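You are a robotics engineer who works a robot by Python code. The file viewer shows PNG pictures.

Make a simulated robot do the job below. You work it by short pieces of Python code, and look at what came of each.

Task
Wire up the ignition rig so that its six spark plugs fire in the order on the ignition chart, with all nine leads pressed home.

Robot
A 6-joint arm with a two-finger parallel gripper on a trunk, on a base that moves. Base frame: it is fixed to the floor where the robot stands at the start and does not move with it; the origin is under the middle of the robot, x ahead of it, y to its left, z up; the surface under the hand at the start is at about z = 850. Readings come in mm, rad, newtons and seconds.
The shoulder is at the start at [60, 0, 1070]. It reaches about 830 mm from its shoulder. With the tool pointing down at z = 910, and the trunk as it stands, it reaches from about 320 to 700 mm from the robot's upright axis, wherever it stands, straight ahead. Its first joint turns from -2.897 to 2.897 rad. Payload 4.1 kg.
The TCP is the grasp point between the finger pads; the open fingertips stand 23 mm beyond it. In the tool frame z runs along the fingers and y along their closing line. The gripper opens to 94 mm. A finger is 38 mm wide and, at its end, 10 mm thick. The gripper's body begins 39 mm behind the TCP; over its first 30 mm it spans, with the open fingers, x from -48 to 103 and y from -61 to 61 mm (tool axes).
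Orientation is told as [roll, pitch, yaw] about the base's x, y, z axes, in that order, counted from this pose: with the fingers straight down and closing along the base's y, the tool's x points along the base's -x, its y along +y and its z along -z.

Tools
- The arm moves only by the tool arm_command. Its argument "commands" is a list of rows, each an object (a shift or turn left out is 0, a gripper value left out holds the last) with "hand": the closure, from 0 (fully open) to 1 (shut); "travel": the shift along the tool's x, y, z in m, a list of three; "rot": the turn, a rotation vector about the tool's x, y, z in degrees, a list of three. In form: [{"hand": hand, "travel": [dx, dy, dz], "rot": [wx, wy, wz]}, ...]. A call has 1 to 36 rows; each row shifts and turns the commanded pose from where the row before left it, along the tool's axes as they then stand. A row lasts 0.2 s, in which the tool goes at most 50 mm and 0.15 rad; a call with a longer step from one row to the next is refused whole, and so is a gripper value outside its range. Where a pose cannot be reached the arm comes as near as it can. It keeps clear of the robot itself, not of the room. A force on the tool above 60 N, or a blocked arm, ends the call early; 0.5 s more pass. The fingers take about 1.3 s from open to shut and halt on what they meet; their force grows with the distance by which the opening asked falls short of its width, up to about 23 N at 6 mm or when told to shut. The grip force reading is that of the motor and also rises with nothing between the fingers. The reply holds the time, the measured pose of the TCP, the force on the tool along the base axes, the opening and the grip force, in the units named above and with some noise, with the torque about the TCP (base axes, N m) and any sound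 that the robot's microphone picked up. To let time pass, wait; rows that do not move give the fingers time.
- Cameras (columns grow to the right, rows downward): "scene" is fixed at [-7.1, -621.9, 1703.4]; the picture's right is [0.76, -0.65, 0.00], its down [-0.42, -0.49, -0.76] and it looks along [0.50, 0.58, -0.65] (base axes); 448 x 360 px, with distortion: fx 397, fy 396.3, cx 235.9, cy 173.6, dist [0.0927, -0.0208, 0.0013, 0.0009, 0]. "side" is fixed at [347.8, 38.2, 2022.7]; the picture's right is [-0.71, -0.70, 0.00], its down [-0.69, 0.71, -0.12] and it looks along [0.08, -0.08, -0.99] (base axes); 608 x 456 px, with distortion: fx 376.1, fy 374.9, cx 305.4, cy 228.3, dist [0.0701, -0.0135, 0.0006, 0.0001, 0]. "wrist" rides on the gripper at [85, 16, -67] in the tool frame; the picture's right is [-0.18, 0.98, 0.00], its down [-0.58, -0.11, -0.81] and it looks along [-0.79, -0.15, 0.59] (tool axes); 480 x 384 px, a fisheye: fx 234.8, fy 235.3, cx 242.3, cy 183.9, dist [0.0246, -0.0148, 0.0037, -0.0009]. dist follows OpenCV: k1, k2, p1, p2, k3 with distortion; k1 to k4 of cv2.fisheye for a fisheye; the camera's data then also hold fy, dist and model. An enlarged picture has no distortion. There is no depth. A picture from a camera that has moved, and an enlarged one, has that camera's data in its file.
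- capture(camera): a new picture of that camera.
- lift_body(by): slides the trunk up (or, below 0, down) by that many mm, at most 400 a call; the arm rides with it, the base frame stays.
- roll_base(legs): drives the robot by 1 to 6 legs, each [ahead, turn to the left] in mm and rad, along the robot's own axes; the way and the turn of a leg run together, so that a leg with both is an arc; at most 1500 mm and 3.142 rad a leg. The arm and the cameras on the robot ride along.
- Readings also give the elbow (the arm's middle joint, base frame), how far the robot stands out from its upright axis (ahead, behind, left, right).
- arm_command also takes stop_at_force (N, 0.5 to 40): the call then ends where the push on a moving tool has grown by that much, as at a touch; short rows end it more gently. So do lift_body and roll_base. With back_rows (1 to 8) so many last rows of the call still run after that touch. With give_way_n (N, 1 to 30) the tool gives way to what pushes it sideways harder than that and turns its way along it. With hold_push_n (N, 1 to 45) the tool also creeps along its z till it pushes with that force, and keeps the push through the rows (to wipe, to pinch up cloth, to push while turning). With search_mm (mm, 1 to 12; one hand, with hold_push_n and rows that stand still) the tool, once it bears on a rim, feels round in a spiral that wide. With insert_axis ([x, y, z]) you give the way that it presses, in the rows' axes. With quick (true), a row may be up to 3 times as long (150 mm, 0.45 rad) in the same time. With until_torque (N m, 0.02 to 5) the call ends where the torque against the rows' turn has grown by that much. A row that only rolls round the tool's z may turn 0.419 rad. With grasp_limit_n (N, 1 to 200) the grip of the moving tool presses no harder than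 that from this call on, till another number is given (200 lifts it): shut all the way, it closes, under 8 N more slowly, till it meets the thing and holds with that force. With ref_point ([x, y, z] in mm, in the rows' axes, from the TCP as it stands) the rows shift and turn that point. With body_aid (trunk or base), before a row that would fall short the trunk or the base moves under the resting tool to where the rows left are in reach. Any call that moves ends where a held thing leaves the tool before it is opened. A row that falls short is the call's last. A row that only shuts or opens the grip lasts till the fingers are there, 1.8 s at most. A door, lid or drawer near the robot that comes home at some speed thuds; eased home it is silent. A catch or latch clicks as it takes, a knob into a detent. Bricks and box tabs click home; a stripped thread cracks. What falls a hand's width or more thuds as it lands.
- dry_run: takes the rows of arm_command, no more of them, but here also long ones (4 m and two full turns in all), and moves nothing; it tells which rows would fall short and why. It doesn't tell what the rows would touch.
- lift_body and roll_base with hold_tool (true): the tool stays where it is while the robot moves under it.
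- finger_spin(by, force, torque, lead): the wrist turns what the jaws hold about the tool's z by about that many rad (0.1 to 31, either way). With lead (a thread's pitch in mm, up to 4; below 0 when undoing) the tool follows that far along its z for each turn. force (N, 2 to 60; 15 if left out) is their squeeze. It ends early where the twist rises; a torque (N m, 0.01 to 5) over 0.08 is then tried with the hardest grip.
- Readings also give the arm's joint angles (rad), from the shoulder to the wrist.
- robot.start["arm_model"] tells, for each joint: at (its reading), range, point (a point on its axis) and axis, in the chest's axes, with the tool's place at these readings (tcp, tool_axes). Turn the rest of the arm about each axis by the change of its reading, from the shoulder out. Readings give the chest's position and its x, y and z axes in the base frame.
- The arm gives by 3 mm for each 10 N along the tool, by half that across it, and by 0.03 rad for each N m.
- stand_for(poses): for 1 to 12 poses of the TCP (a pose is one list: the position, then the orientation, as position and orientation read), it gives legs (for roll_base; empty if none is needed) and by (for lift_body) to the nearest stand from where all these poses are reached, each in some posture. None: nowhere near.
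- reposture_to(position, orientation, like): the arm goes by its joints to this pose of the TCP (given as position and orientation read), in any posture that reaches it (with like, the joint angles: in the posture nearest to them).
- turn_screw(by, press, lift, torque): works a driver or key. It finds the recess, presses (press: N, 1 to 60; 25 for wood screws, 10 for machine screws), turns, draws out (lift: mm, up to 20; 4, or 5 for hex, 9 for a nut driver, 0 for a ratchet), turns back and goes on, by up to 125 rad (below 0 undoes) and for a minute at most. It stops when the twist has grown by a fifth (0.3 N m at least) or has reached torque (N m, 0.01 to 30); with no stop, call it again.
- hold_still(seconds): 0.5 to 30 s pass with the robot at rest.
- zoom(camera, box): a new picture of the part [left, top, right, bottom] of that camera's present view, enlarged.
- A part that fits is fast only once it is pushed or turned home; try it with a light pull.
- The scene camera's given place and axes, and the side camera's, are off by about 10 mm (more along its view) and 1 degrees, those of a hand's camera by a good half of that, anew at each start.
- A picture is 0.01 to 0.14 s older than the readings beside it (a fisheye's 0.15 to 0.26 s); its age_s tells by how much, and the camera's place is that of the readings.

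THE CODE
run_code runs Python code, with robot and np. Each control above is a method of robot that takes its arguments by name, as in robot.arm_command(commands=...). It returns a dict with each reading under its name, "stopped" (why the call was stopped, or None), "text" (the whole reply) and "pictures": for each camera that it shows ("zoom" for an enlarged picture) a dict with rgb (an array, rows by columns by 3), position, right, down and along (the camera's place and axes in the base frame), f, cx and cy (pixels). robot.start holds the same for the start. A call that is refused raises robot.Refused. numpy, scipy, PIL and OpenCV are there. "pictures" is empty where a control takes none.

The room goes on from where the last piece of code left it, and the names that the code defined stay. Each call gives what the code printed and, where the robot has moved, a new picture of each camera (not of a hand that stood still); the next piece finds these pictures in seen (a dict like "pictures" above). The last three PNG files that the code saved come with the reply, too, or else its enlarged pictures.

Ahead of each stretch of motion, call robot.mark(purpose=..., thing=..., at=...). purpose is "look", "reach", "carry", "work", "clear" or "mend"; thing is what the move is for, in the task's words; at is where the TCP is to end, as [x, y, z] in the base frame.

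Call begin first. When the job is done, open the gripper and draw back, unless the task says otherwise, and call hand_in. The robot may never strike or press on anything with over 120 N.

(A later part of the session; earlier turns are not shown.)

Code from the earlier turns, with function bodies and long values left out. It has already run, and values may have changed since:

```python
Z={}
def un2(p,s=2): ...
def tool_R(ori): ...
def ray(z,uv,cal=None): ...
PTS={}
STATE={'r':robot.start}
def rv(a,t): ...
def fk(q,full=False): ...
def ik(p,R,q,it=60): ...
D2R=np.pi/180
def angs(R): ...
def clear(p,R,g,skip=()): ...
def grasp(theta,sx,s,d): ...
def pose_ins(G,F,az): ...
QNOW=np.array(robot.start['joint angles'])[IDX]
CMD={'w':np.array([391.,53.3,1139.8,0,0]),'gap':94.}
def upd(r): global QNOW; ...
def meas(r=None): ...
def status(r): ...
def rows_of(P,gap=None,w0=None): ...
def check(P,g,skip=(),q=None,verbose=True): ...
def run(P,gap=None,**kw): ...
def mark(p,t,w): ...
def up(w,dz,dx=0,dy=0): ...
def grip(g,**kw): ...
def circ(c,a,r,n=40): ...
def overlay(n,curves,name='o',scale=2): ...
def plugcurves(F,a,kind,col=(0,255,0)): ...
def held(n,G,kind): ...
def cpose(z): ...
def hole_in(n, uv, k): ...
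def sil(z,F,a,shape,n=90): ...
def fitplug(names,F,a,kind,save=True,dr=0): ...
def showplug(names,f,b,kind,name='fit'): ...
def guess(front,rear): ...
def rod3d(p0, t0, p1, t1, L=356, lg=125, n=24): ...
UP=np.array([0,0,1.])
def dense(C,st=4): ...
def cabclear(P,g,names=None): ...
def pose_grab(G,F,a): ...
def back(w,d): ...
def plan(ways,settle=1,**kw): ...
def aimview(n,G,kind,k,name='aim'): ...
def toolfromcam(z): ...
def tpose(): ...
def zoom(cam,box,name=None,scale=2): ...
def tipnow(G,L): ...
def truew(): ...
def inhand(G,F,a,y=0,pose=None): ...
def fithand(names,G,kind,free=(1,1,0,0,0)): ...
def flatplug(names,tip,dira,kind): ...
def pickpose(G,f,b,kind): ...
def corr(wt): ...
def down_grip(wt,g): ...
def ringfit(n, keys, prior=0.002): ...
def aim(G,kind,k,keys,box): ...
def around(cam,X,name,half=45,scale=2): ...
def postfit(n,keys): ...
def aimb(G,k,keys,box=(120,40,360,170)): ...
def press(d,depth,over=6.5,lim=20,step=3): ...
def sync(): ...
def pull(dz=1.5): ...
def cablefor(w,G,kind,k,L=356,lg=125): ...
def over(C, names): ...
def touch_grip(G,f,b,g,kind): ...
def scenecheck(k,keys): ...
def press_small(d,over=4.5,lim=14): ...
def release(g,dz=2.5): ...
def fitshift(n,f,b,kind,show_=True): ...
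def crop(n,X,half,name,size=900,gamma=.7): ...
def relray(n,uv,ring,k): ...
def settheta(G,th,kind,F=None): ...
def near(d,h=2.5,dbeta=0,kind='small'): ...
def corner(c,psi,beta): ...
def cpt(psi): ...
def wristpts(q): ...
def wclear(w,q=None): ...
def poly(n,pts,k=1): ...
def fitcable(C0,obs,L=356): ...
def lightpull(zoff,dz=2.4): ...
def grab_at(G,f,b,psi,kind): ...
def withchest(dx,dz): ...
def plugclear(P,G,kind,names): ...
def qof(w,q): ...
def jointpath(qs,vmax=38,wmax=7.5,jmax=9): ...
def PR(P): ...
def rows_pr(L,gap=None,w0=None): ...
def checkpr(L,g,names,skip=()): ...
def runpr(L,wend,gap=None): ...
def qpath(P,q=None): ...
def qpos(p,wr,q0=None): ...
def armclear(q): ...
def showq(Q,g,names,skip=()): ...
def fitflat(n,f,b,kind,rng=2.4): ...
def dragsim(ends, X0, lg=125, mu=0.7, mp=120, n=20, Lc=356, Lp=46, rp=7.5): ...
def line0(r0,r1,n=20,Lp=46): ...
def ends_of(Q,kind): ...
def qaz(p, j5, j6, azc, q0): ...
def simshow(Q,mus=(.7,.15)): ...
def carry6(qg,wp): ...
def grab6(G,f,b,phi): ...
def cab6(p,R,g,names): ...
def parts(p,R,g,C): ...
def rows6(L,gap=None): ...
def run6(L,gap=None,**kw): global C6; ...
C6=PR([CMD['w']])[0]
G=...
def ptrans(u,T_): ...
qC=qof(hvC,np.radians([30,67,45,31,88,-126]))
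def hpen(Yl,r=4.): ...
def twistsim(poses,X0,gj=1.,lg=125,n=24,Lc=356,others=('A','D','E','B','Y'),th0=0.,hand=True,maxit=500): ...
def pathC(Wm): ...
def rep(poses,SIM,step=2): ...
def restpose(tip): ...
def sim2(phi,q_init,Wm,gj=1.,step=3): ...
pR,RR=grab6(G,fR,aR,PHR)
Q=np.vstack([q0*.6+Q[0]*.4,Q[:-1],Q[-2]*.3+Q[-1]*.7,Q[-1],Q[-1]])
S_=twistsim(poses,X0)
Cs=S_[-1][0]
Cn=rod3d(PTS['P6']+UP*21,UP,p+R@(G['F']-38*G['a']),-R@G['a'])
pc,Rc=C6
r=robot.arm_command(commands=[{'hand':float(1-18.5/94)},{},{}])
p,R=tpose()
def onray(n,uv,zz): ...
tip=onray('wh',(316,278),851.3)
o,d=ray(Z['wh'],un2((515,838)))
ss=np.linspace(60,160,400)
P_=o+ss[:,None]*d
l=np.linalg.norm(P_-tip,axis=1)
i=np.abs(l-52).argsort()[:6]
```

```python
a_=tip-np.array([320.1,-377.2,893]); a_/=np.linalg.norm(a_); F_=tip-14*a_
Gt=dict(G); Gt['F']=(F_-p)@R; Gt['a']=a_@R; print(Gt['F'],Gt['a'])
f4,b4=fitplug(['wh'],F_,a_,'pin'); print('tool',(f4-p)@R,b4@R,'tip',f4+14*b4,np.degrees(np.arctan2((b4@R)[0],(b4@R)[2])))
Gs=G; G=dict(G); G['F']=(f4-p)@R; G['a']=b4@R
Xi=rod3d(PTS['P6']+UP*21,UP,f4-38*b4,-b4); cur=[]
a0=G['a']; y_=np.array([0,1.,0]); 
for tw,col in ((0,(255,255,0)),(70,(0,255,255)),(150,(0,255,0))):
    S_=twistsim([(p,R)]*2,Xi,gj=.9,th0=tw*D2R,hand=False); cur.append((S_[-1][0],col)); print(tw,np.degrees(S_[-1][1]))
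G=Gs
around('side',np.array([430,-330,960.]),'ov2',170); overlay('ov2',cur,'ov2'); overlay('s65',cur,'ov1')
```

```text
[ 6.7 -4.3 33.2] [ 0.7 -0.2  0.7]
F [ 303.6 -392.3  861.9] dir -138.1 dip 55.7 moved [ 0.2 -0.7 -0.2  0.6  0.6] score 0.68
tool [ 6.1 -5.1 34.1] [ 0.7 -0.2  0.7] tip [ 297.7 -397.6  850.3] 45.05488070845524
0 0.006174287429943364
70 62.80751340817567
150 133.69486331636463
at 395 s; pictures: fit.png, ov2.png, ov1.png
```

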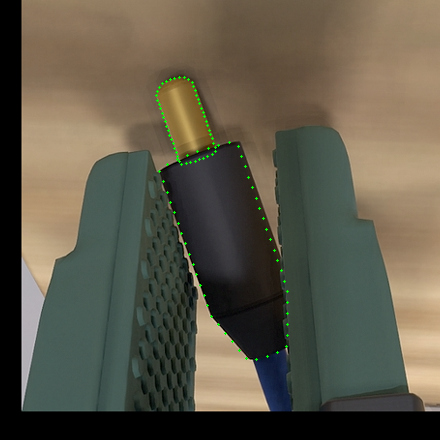

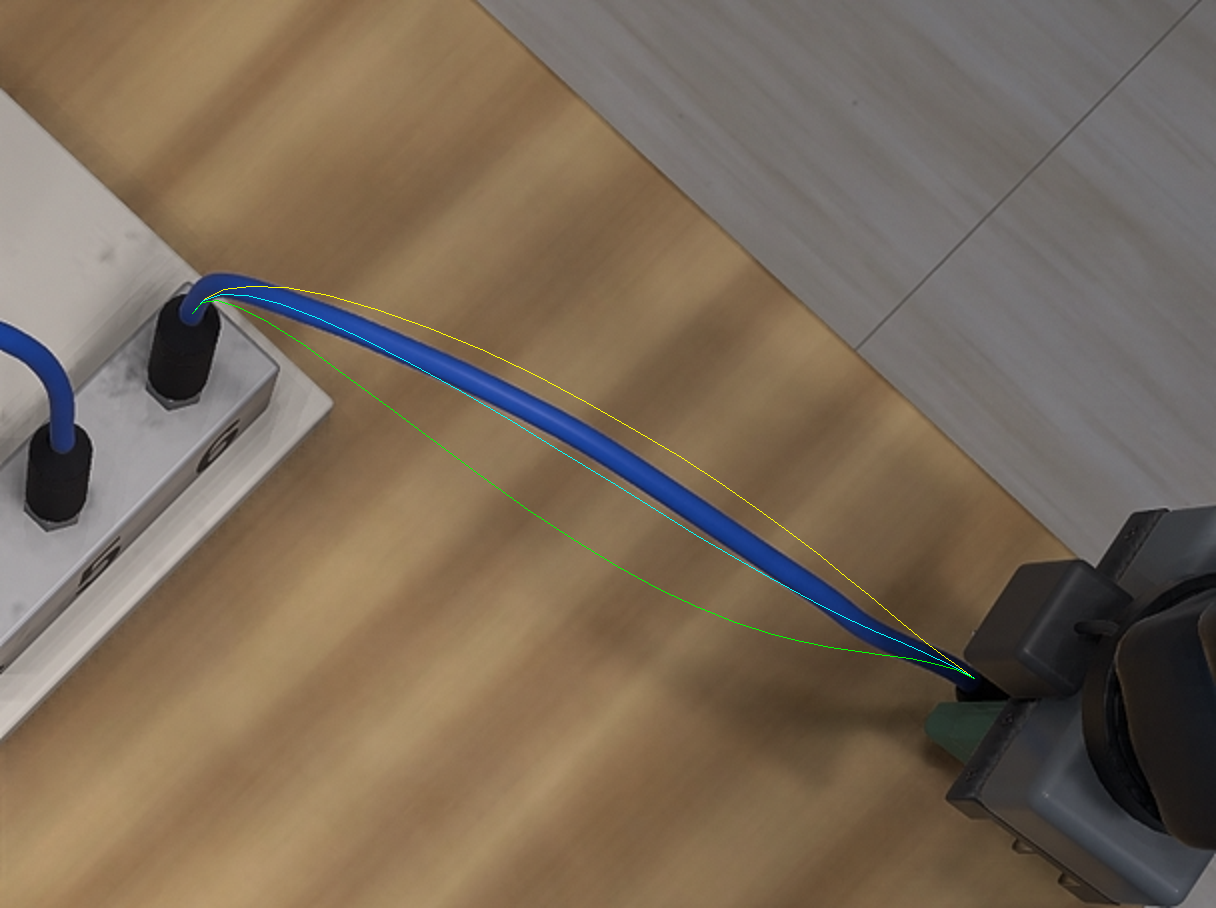

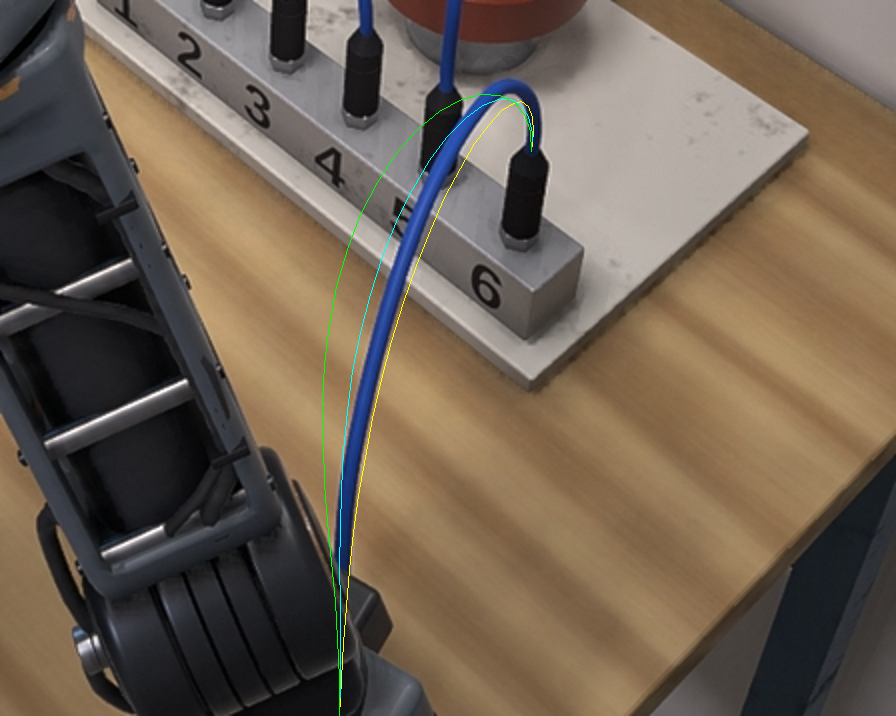

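```python
p,R=tpose(); pc,Rc=C6; Ft=(f4-p)@R; Yv=np.array([0,1.,0]); L=[]
for s in (.35,.8,1,1):
    dR=rv(Yv,s*8*D2R); Fn=Ft+s*(np.array([-.5,Ft[1]+1.5,34.5])-Ft); L.append((pc+Rc@(Ft-dR@Fn),Rc@dR))
print(L[-1][0],np.degrees(ik(*L[-1],QNOW,300)[0]).round(),clear(*L[-1],19)[:2])
mark('reach','tower plug of the last blue lead',L[-1][0])
run6(L); grip(0)
zoom('wrist',[190,70,310,210],'wh',0); res=[]
for th in (33,37,41,45):
    g0=grasp(th,1,21,9); g0['F'][1]=-.2; res.append(fithand(['wh'],g0,'pin',free=(1,1,1,1,0)))
overlay('wh',held('wh',res[1],'pin'),'o1')
p,R=tpose(); around('side',p,'db',40,0); crop('db',p,35,'dk',gamma=.6); overlay('dk',held('dk',res[1],'pin'),'o2')
```

```text
[ 298.4 -385.9  896.1] [  70.   41.  115.   21.   18. -100.] [(19.2, 'finger', 'table'), (76.4, 'body', 'table')]
t 396.5 stop None meas [ 298.3 -385.5  897.4   10.8    7.4] cmd [ 545.9 -322.8  989.9   94.9   30.1] F [-0.4, -0.7, 0.5] gap 18.6 gf 0.0 q [  69.   41.  116.   21.   17. -100.]
    joints allow a turn about the tool's z of : [4.712, -1.222]
t 397.2 stop None meas [ 298.6 -385.9  897.4   10.8    7.4] cmd [ 545.9 -322.8  989.9   94.9   30.1] F [1.3, -2.1, 2.5] gap 15.7 gf 23.0 q [  69.   41.  116.   21.   17. -100.]
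    mean force : [0.21, -1.09, 0.66]
    joints allow a turn about the tool's z of : [4.712, -1.222]
in hand F [-0.3  0.5 36. ] theta 33.8 moved [ 0.7  0.1  0.6 -0.3]
in hand F [ 1.1  0.5 35.2] theta 37.9 moved [ 0.7  0.8  0.6 -0.3]
in hand F [ 3.6 -0.8 34.4] theta 41.4 moved [-0.6  2.4 -0.5 -0.1]
in hand F [ 4.6 -0.6 32.7] theta 47.1 moved [-0.4  2.5 -0.1 -0.7]
at 397 s; pictures: scene, wrist, side, o1.png, dk.png, o2.png
```

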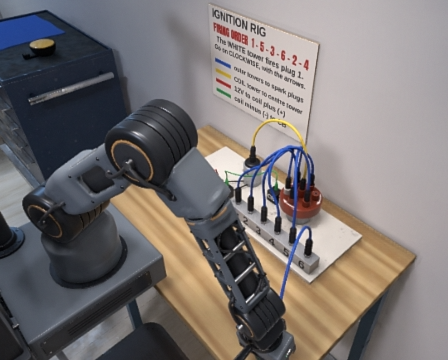

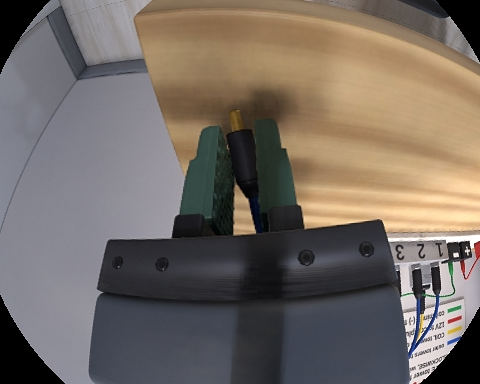

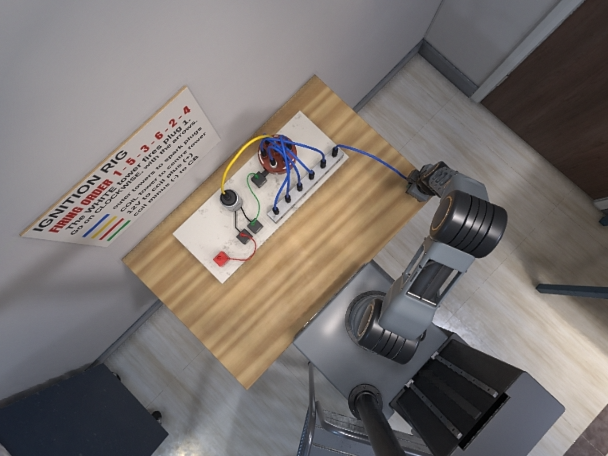

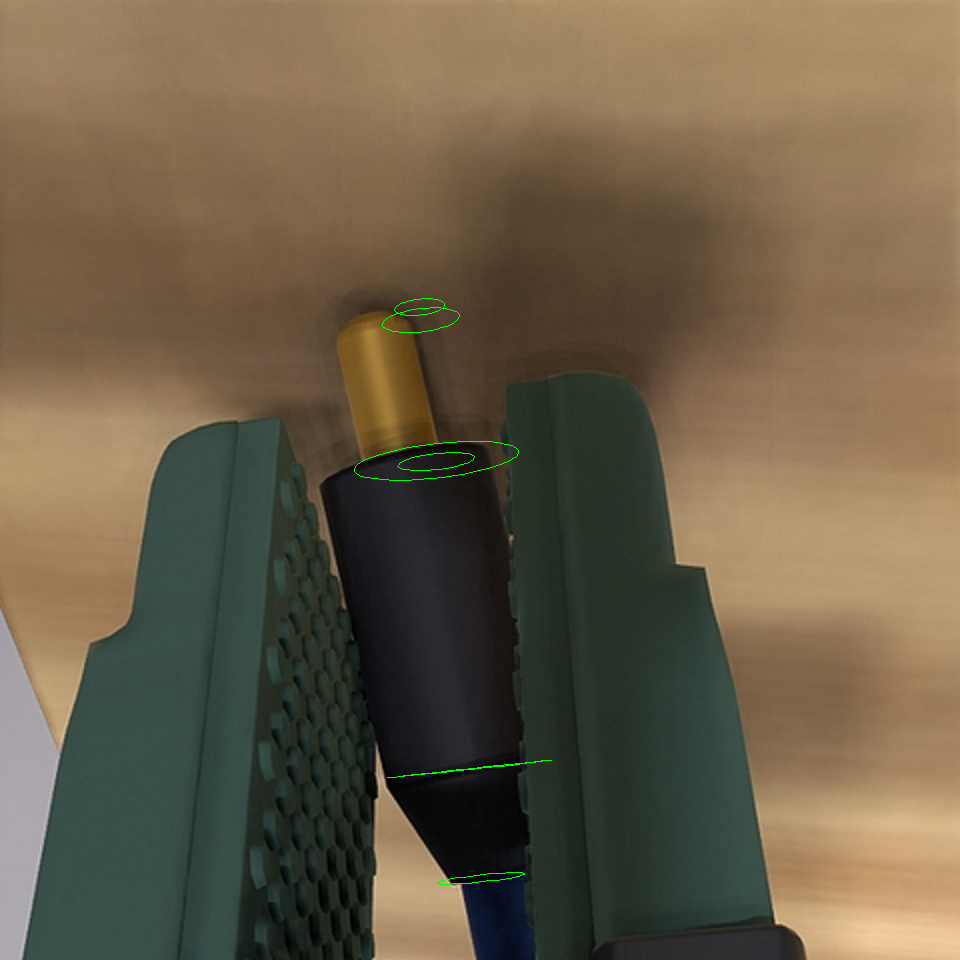

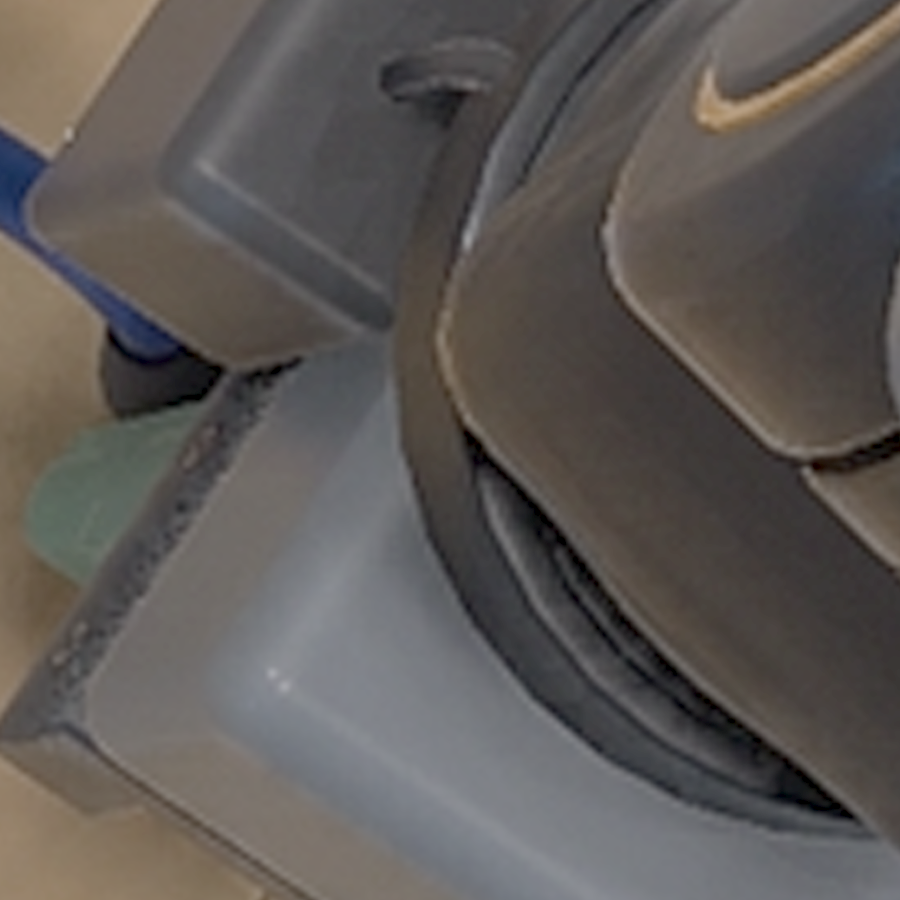

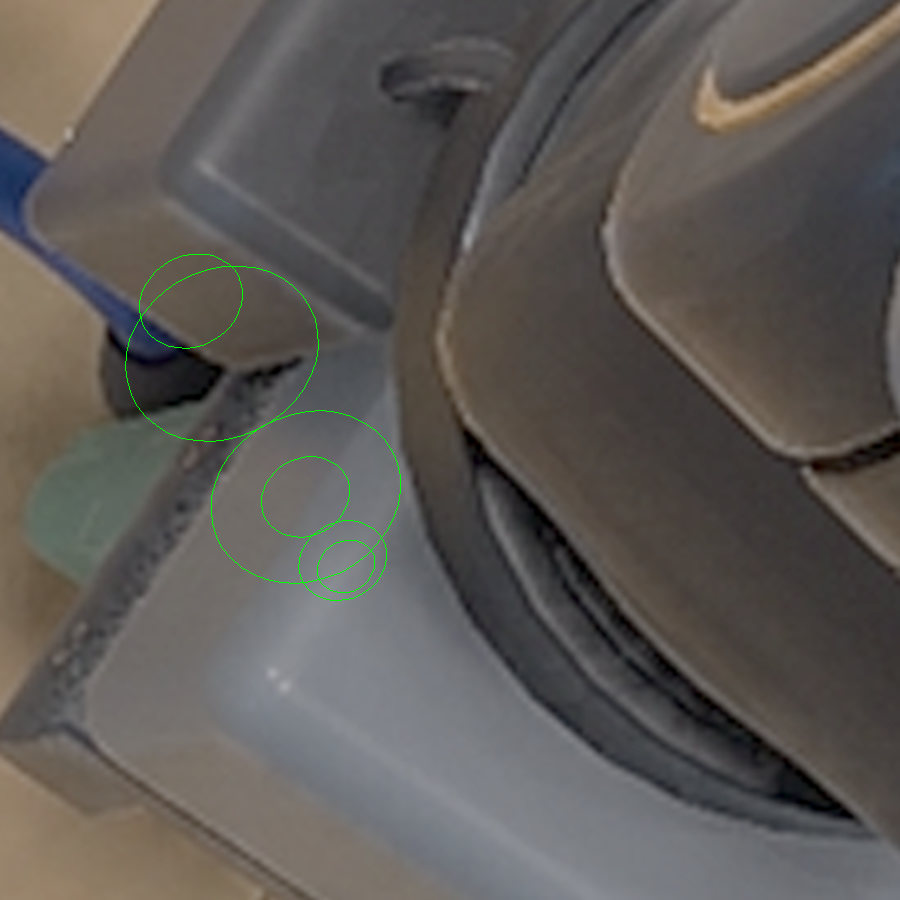

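```python
G=dict(res[1]); G['F']=np.array([.8,-.2,34.3]); G['theta']=37.5; G['a']=np.array([np.sin(37.5*D2R),0,np.cos(37.5*D2R)])
pre=pose_ins(G,PTS['C']+UP*27+[0,-6,0],270); qC=qof(pre,qC); print(pre,np.degrees(qC).round())
q0=ik(*C6,QNOW,300)[0]; q1=ik(C6[0]+[8,2,38],C6[1],q0,300)[0]
Wm=[[440,-445,985,45,22],[570,-425,1000,62,24],[668,-335,1010,78,28],[680,-255,1016,88,35]]; qs=[q0,q1]
for w in Wm: qs.append(qof(np.array(w,float),np.radians([55,40,90,25,60,-120])))
Q=jointpath(qs+[qC]); Q=np.vstack([q0*.6+Q[0]*.4,Q[:-1],Q[-2]*.3+Q[-1]*.7,Q[-1],Q[-1]]); showq(Q,15,['A','D','B','Y'],skip=('C',))
poses=[C6]+[fk(q) for q in Q]; Xi=rod3d(PTS['P6']+UP*21,UP,C6[0]+C6[1]@(G['F']-38*G['a']),-C6[1]@G['a'])
for gj,tw in ((1.,50),(1.1,80)):
    S_=twistsim(poses,Xi,gj=gj,th0=tw*D2R); print(gj,tw); rep(poses[9:],S_[9:],2)
```

```text
[ 677.9 -213.9 1012.5   90.    37.5] [  31.   69.   42.   32.   91. -126.]
[ 69  39 116  19  19 -98] [ 301. -387.  910.] z [ 0.1 -0.1 -1. ] [(33.5, 'finger', 'table')] cab 237 (156, 'table')
[ 69  36 117  17  21 -95] [ 305. -387.  932.] z [ 0.1 -0.1 -1. ] [(54.6, 'finger', 'table')] cab 235 (177, 'table')
[ 67  36 114  17  29 -97] [ 320. -378.  936.] z [ 0.1  0.  -1. ] [(60.5, 'finger', 'table')] cab 222 (183, 'table')
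[  66   39  107   19   36 -103] [ 342. -390.  943.] z [ 0.2  0.1 -1. ] [(66.7, 'finger', 'table')] cab 215 (187, 'table')
[  65   42  100   21   43 -108] [ 365. -405.  952.] z [ 0.2  0.1 -1. ] [(74.9, 'finger', 'table')] cab 212 (193, 'table')
[  65   44   92   22   50 -114] [ 390. -421.  963.] z [ 0.2  0.2 -1. ] [(85.1, 'finger', 'table')] cab 212 (201, 'table')
[  64   48   84   23   56 -118] [ 416. -435.  975.] z [ 0.2  0.2 -0.9] [(97.0, 'finger', 'table')] cab 208 (212, 'cabC')
[  62   51   75   24   62 -120] [ 443. -446.  986.] z [ 0.3  0.3 -0.9] [(107.4, 'finger', 'table')] cab 204 (215, 'cabC')
[  60   55   67   24   68 -120] [ 471. -451.  992.] z [ 0.3  0.3 -0.9] [(113.9, 'finger', 'table')] cab 198 (214, 'cabC')
[  57   59   58   23   72 -119] [ 503. -450.  996.] z [ 0.2  0.3 -0.9] [(117.3, 'finger', 'table')] cab 189 (207, 'cabC')
[  54   64   50   23   77 -118] [ 536. -442.  998.] z [ 0.2  0.3 -0.9] [(119.0, 'finger', 'table')] cab 178 (198, 'cabC')
[  51   68   42   22   81 -118] [ 568. -426. 1000.] z [ 0.2  0.4 -0.9] [(111.5, 'finger', 'P6')] cab 163 (186, 'cabC')
[  47   72   34   23   85 -118] [ 598. -406. 1003.] z [ 0.2  0.4 -0.9] [(103.0, 'finger', 'P6')] cab 150 (156, 'wall')
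[  44   75   27   23   89 -118] [ 625. -382. 1005.] z [ 0.1  0.4 -0.9] [(99.6, 'finger', 'P6')] cab 133 (128, 'wall')
[  41   77   22   24   92 -118] [ 646. -353. 1007.] z [ 0.1  0.4 -0.9] [(80.8, 'body', 'wall')] cab 115 (103, 'wall')
[  38   78   21   25   94 -118] [ 660. -320. 1010.] z [ 0.1  0.5 -0.9] [(65.3, 'body', 'wall')] cab 98 (81, 'wall')
[  36   78   22   27   96 -120] [ 672. -286. 1013.] z [ 0.1  0.5 -0.8] [(53.8, 'body', 'wall')] cab 66 (64, 'wall')
[  33   77   25   30   98 -123] [ 681. -251. 1016.] z [ 0.   0.6 -0.8] [(36.0, 'finger', 'D')] cab 38 (49, 'wall')
[  31   73   33   31   96 -125] [ 681. -223. 1015.] z [-0.   0.6 -0.8] [(19.8, 'finger', 'D')] cab 20 (43, 'wall')
[  31   70   39   32   92 -126] [ 679. -217. 1013.] z [-0.   0.6 -0.8] [(15.8, 'finger', 'D')] cab 17 (47, 'wall')
[  31   69   42   32   91 -126] [ 678. -214. 1013.] z [ 0.   0.6 -0.8] [(13.8, 'finger', 'D')] cab 16 (49, 'wall')
[  31   69   42   32   91 -126] [ 678. -214. 1013.] z [ 0.   0.6 -0.8] [(13.8, 'finger', 'D')] cab 16 (49, 'wall')
1.0 50
[ 503. -450.  996.] twist 109 apex [ 541. -341. 1116.] near plug [ 6. 23. 70.] pen 0.00
[ 568. -426. 1000.] twist 142 apex [ 576. -318. 1121.] near plug [-0. 19. 71.] pen 0.00
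[ 625. -382. 1005.] twist 180 apex [ 608. -289. 1123.] near plug [-4. 18. 71.] pen 0.00
[ 660. -320. 1010.] twist 218 apex [ 631. -241. 1119.] near plug [-7. 18. 71.] pen 0.00
[ 681. -251. 1016.] twist 241 apex [ 642. -181. 1109.] near plug [-10.  22.  68.] pen 0.00
[ 679. -217. 1013.] twist 257 apex [ 631. -158. 1107.] near plug [-14.  18.  69.] pen 0.00
[ 678. -214. 1013.] twist 260 apex [ 631. -157. 1107.] near plug [-13.  16.  69.] pen 0.00
1.1 80
[ 503. -450.  996.] twist 135 apex [ 541. -342. 1117.] near plug [ 4. 23. 70.] pen 0.00
[ 568. -426. 1000.] twist 164 apex [ 577. -333. 1121.] near plug [-2. 19. 71.] pen 0.00
[ 625. -382. 1005.] twist 196 apex [ 616. -285. 1121.] near plug [-4. 19. 71.] pen 0.00
[ 660. -320. 1010.] twist 219 apex [ 643. -230. 1112.] near plug [-4. 21. 70.] pen 0.00
[ 681. -251. 1016.] twist 236 apex [ 660. -178. 1100.] near plug [-7. 28. 65.] pen 0.00
[ 679. -217. 1013.] twist 218 apex [ 654. -146. 1081.] near plug [-17.  38.  56.] pen 0.00
[ 678. -214. 1013.] twist 197 apex [ 666. -149. 1072.] near plug [-13.  45.  50.] pen 0.00
at 397 s; pictures: none, as the robot has not moved
```

```python
Wm=[[440,-440,985,42,22],[565,-418,1000,60,24],[662,-328,1010,76,28],[679,-255,1016,87,35]]; qs=[q0,q1]
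for w in Wm: qs.append(qof(np.array(w,float),np.radians([55,40,90,25,60,-120])))
Q=jointpath(qs+[qC]); Q=np.vstack([q0*.6+Q[0]*.4,Q[:-1],Q[-2]*.3+Q[-1]*.7,Q[-1],Q[-1]]); L=[fk(q) for q in Q]; print(np.degrees(Q.min(0)).round())
dr=robot.dry_run(commands=rows6(L)); print(dr['text'])
if 'every row is in reach' in dr['text']:
    mark('carry','tower plug of the last blue lead to the tower for spark plug 6',pre)
    r=run6(L); CMD['w']=pre.copy() if not r['stopped'] else meas(r)
    zoom('wrist',[170,30,310,215],'wh',0); overlay('wh',held('wh',G,'pin'),'o1')
    around('side',np.array([620,-210,1020.]),'ov2',150); around('scene',np.array([620,-210,1030.]),'ov1',170)
```

```text
[  31.   36.   18.   17.   19. -126.]
every row is in reach
t 400.9 stop None meas [ 650.  -347.3 1007.8   73.6   27. ] cmd [ 545.9 -322.8  989.9   94.9   30.1] F [-0.1, -0.1, -0.2] gap 14.8 gf 22.9 q [  41.   80.   15.   25.   96. -114.]
    out of reach, approached as far as the arm can : row 15 (row 15: the arm is stretched; short by 12.0 mm and 0.017 rad)
    joints allow a turn about the tool's z of : [4.887, -1.047]
at 401 s; pictures: scene, wrist, side, o1.png, ov2.png, ov1.png
```

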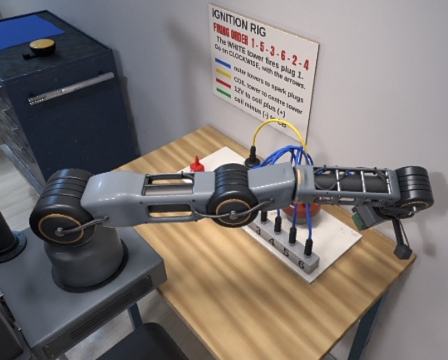

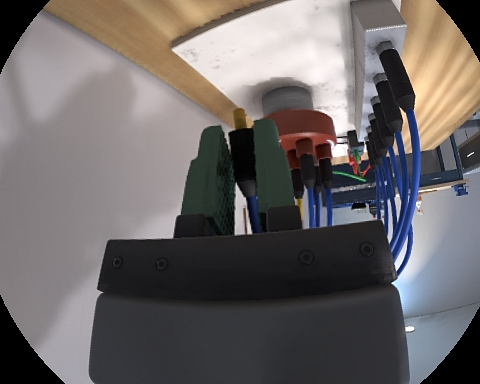

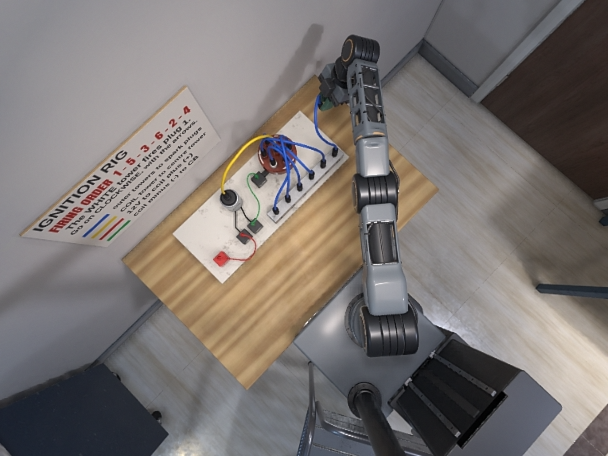

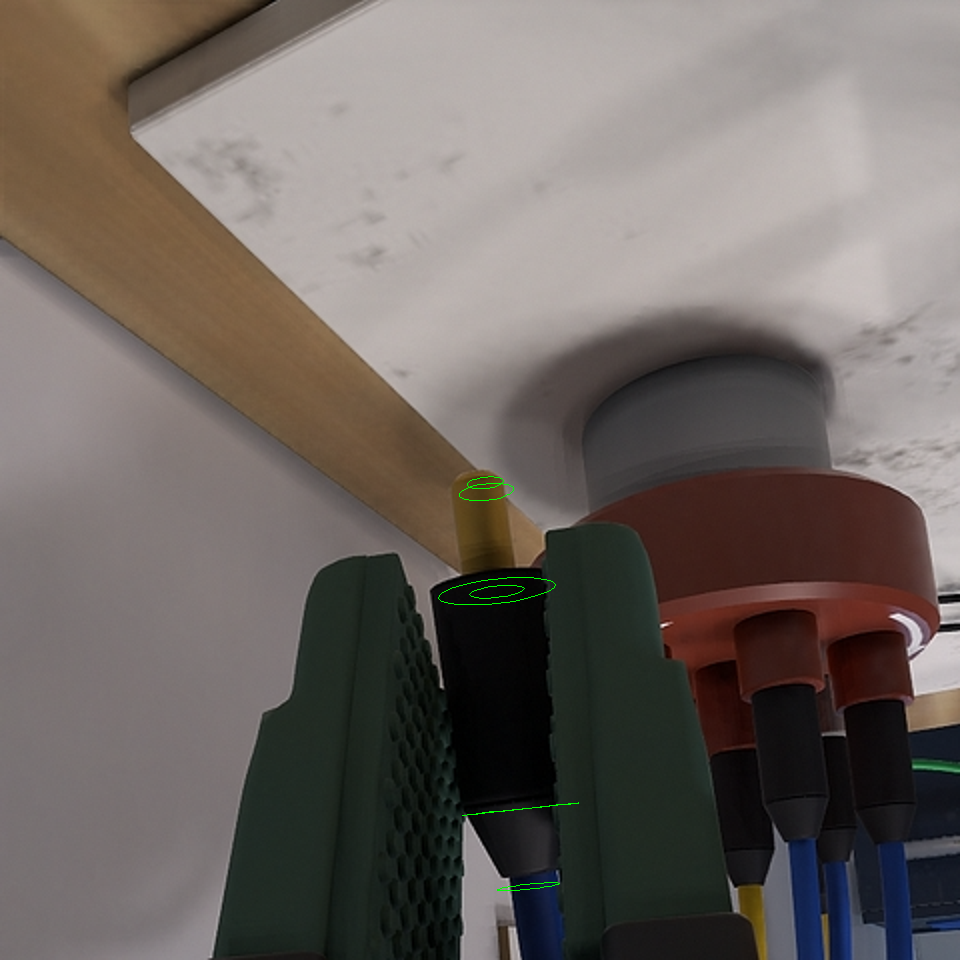

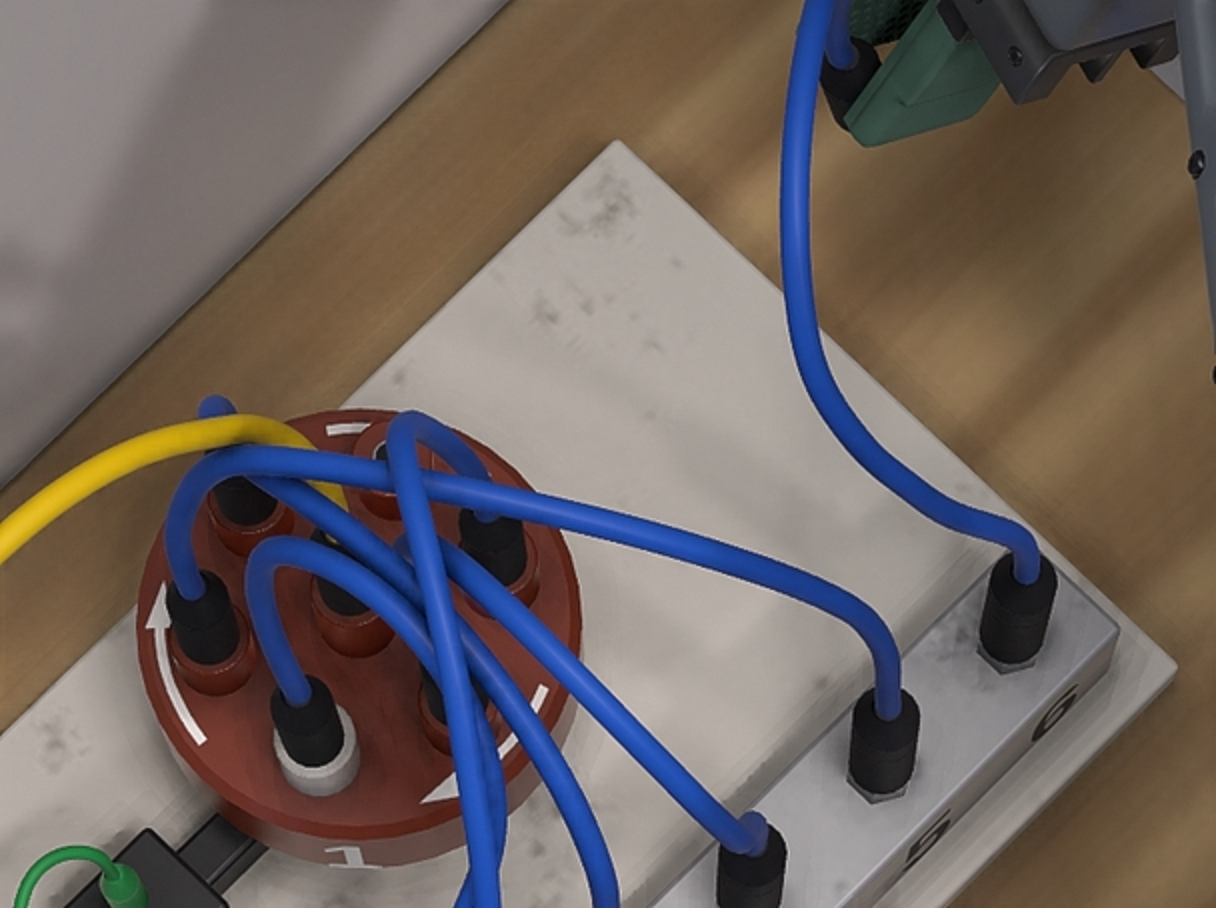

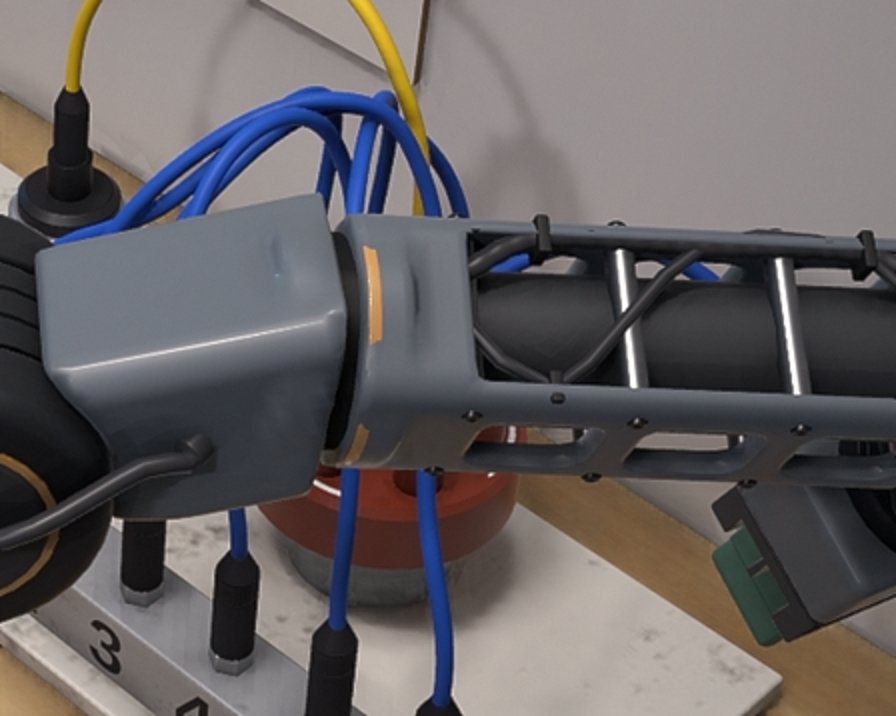

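```python
print(STATE['r']['text']); print(L[14][0],L[13][0]); p,R=tpose(); print(p,angs(R),tool_R(STATE['r']['orientation']).round(3))
zoom('wrist',[200,90,290,215],'wh',0)
around('side',p+R@(G['F']-20*G['a']),'db',40,0)
res=[]
for th in (34,38,42):
    g0=grasp(th,1,22,9); g0['F'][1]=-.5; res.append(fithand(['wh'],g0,'pin',free=(1,1,1,1,1))); print(res[-1]['a'])
z=Z['wh']; z0_=z['rgb']; z['rgb']=(255*(z0_/255.)**.5).astype(np.uint8); overlay('wh',held('wh',res[1],'pin'),'o1'); z['rgb']=z0_
crop('db',p+R@(G['F']-20*G['a']),30,'dk',gamma=.55)
fc=[(np.array([[-19,s*7.4,-20],[-19,s*7.4,23],[-19,s*17.4,23],[19,s*17.4,23],[19,s*7.4,23],[-19,s*7.4,23]])@R.T+p,(255,255,0)) for s in (1,-1)]
overlay('dk',held('dk',res[1],'pin')+fc,'o2')
```

```text
t: 400.9
position: [650.0, -347.3, 1007.8]
orientation: [-0.002, -0.471, 1.286]
wrist_force: [-0.1, -0.1, -0.2]
moment: [-0.02, 0.05, 0.04]
finger_gap: 14.8
gripper_force: 22.9
joint angles: [0.712, 1.393, 0.0, 0.269, 0.429, 1.672, -1.993]
elbow: [370.6, -202.4, 1159.2]
out of reach, approached as far as the arm can: row 15 (row 15: the arm is stretched; short by 12.0 mm and 0.017 rad)
joints allow a turn about the tool's z of: [4.887, -1.047]
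trunk travel left (down, up): [-585.0, 5.0]
robot x, y, heading: [75.3, 3.6, 0.003]
stands out: [625.0, 255.0, 273.0, 490.0]
chest position: [72.5, 0.7, 1140.8]
chest axes: [[1.0, 0.0021, 0.0], [-0.0021, 1.0, -0.0001], [0.0, 0.0001, 1.0]]
[ 656.5 -338.  1009.4] [ 636.3 -368.  1007.2]
[ 649.5 -347.5 1007.1] (np.float64(73.60819675457661), np.float64(26.960731548477014)) [[-0.2 -1.   0.1]
 [-0.9  0.3  0.4]
 [-0.5 -0.  -0.9]]
in hand F [ 0.1 -1.3 36.9] theta 37.2 moved [-0.2  0.3  2.  -1.1 -0.5]
[ 0.6 -0.   0.8]
in hand F [ 0.2 -1.3 36.8] theta 37.2 moved [-0.2  0.7  2.1  0.3 -0.5]
[ 0.6 -0.   0.8]
in hand F [ 4.2 -0.8 34.7] theta 42.4 moved [-0.   2.2 -0.3 -0.1 -0.3]
[ 0.7 -0.   0.7]
at 401 s; pictures: o1.png, dk.png, o2.png
```

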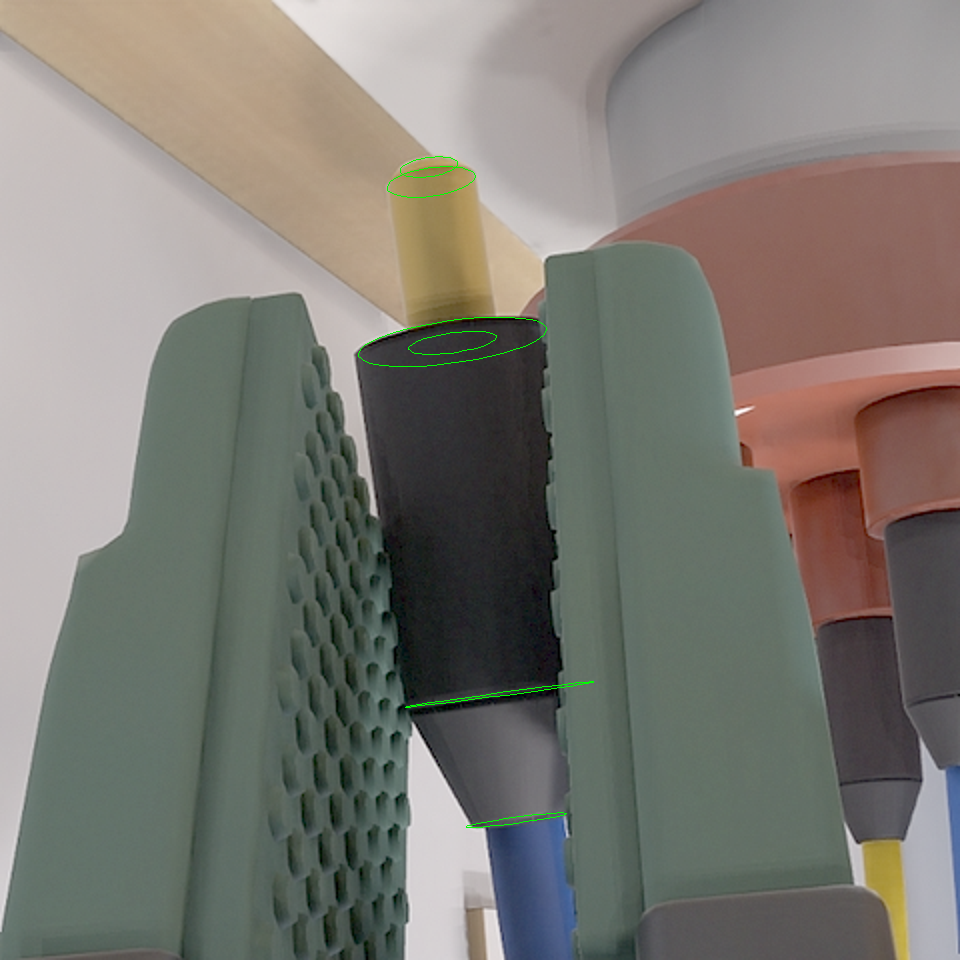

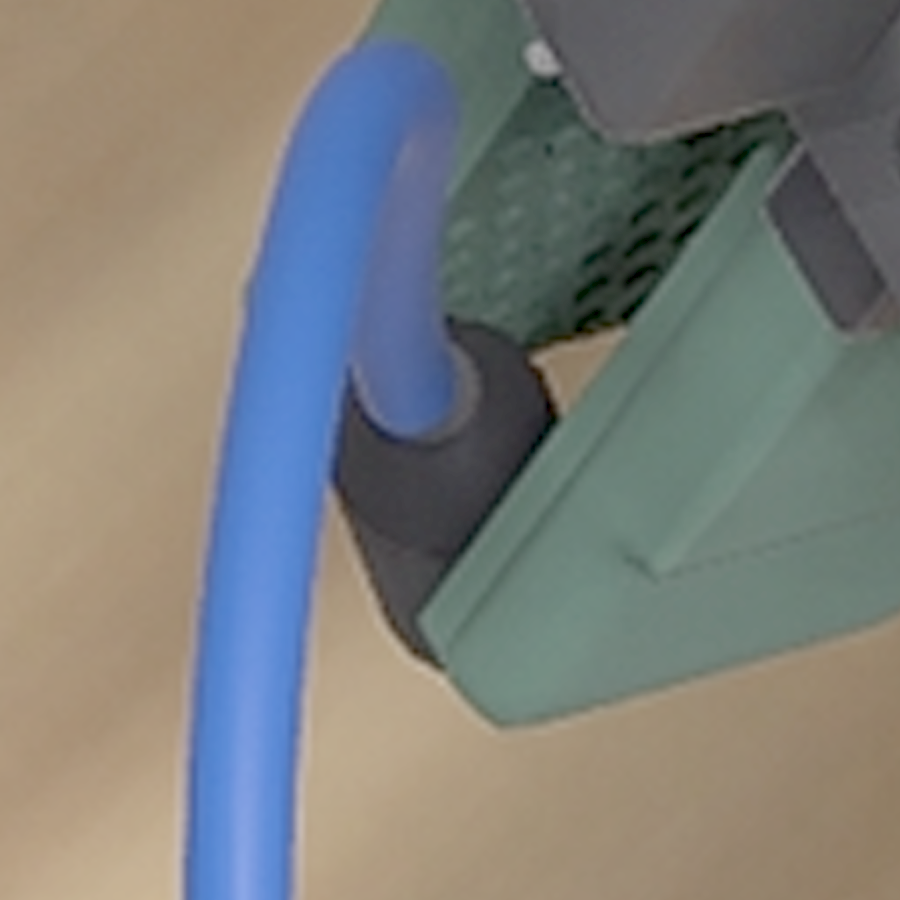

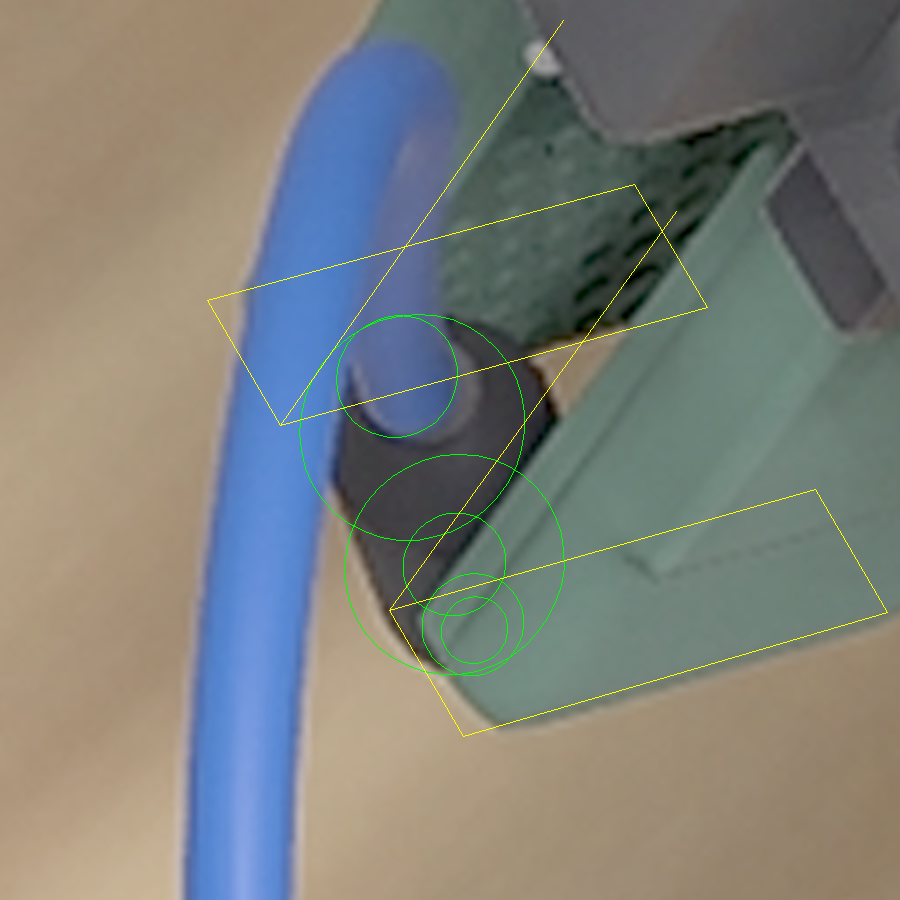

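```python
G=dict(res[1]); print(G['F'],G['a'].round(3),G['theta'])
CMD['w']=meas(); print(CMD['w'])
print(robot.dry_run(commands=[{'travel':[0,0,0]}])['text'])
pre=pose_ins(G,PTS['C']+UP*24+[0,-3,0],269)
P=plan([[661,-298,1011,74,28],[674,-250,1014,81,33],pre],vmax=30); c=check(P,15,skip=('C',)); qpath(P); cabclear(P,15,['A','D','B','Y']); plugclear(P,G,'pin',['A','D','B','Y'])
qpath([up(pre,-10),up(pre,-24),up(pre,-30)],c['q'])
print(robot.dry_run(commands=rows_of(np.vstack([P,[up(pre,-15),up(pre,-30)]]),None))['text'])
```

```text
[ 0.2 -1.3 36.8] [ 0.6 -0.   0.8] 37.20069698738798
[ 650.  -347.3 1007.8   73.6   27. ]
every row is in reach
rows 8 ikerr 0.000 limit margin [124.  44.  24. 132.  24.  47.] max dq 9 min|q6| 83 qend [  31.   66.   43.   32.   91. -125.] clear [(12.3, 'finger', 'D', 6), (12.3, 'finger', 'D', 7), (15.2, 'finger', 'D', 5)]
[ 652. -338. 1008.   74.   27.] [  40.   74.   26.   25.   91. -116.] 0.0
[ 656. -320. 1010.   74.   27.] [  39.   69.   35.   25.   87. -116.] 0.0
[ 662. -293. 1011.   74.   28.] [  37.   65.   43.   26.   83. -116.] 0.0
[ 670. -267. 1013.   78.   31.] [  35.   65.   43.   29.   85. -118.] 0.0
[ 675. -240. 1014.   83.   34.] [  33.   66.   44.   30.   88. -121.] 0.0
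[ 676. -221. 1012.   87.   36.] [  31.   66.   44.   31.   89. -124.] 0.0
[ 676. -213. 1011.   89.   37.] [  31.   66.   43.   32.   91. -125.] 0.0
[ 676. -213. 1011.   89.   37.] [  31.   66.   43.   32.   91. -125.] 0.0
B [157, 139, 111, 83, 54, 35, 25, 25]
A [105, 92, 76, 67, 58, 53, 50, 50]
Y [149, 131, 103, 77, 50, 33, 24, 24]
D [115, 98, 71, 48, 26, 17, 15, 15]
plug [118, 101, 77, 56, 37, 28, 26, 26]
[ 676. -213. 1001.   89.   37.] [  31.   67.   43.   32.   90. -126.] 0.0
[ 676. -213.  987.   89.   37.] [  31.   69.   43.   32.   89. -126.] 0.0
[ 676. -213.  981.   89.   37.] [  31.   69.   43.   32.   88. -127.] 0.0
every row is in reach
at 401 s; pictures: scene, wrist, side
```

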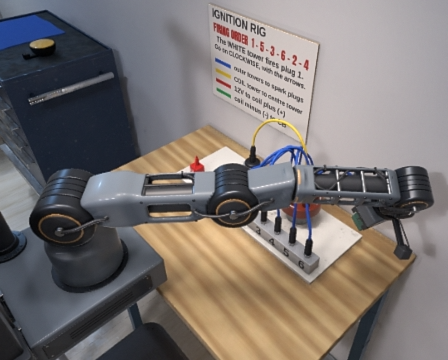

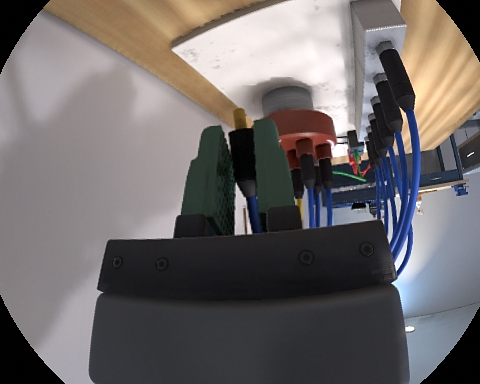

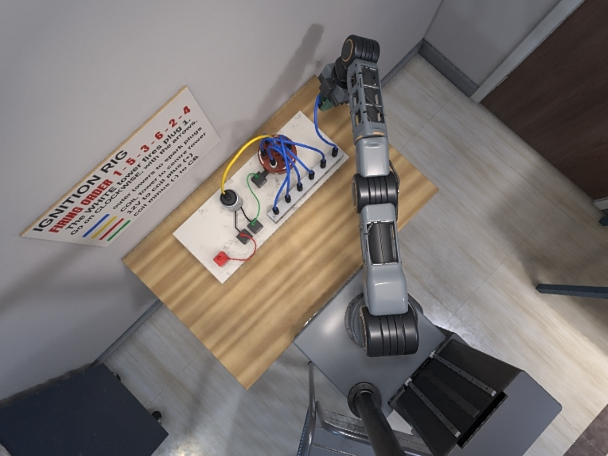

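```python
pre=pose_ins(G,PTS['C']+UP*24+[-1,-10,0],269)
P=plan([[661,-298,1011,74,28],[673,-252,1014,81,33],pre],vmax=30)
r=run(P)
d=aim(G,'pin','C',[],[170,30,300,145])
around('side',np.array([620,-210,1020.]),'ov2',150); around('scene',PTS['C'],'s66',45,0); crop('s66',PTS['C']+UP*10,45,'k4',gamma=.55)
```

```text
t 402.7 stop None meas [ 674.1 -218.1 1011.    89.    37.1] cmd [ 675.4 -219.8 1011.3   89.    37.2] F [0.5, 0.1, 0.0] gap 14.8 gf 22.7 q [  31.   68.   42.   32.   91. -125.]
    joints allow a turn about the tool's z of : [5.061, -0.698]
ring shift [ 1.1 -1.   1.3] [1.6]
offset [ 3.1  8.6 -8.5] tilt [ 1.4 -0.1]
at 403 s; pictures: scene, wrist, side, aim.png, ov2.png, k4.png
```

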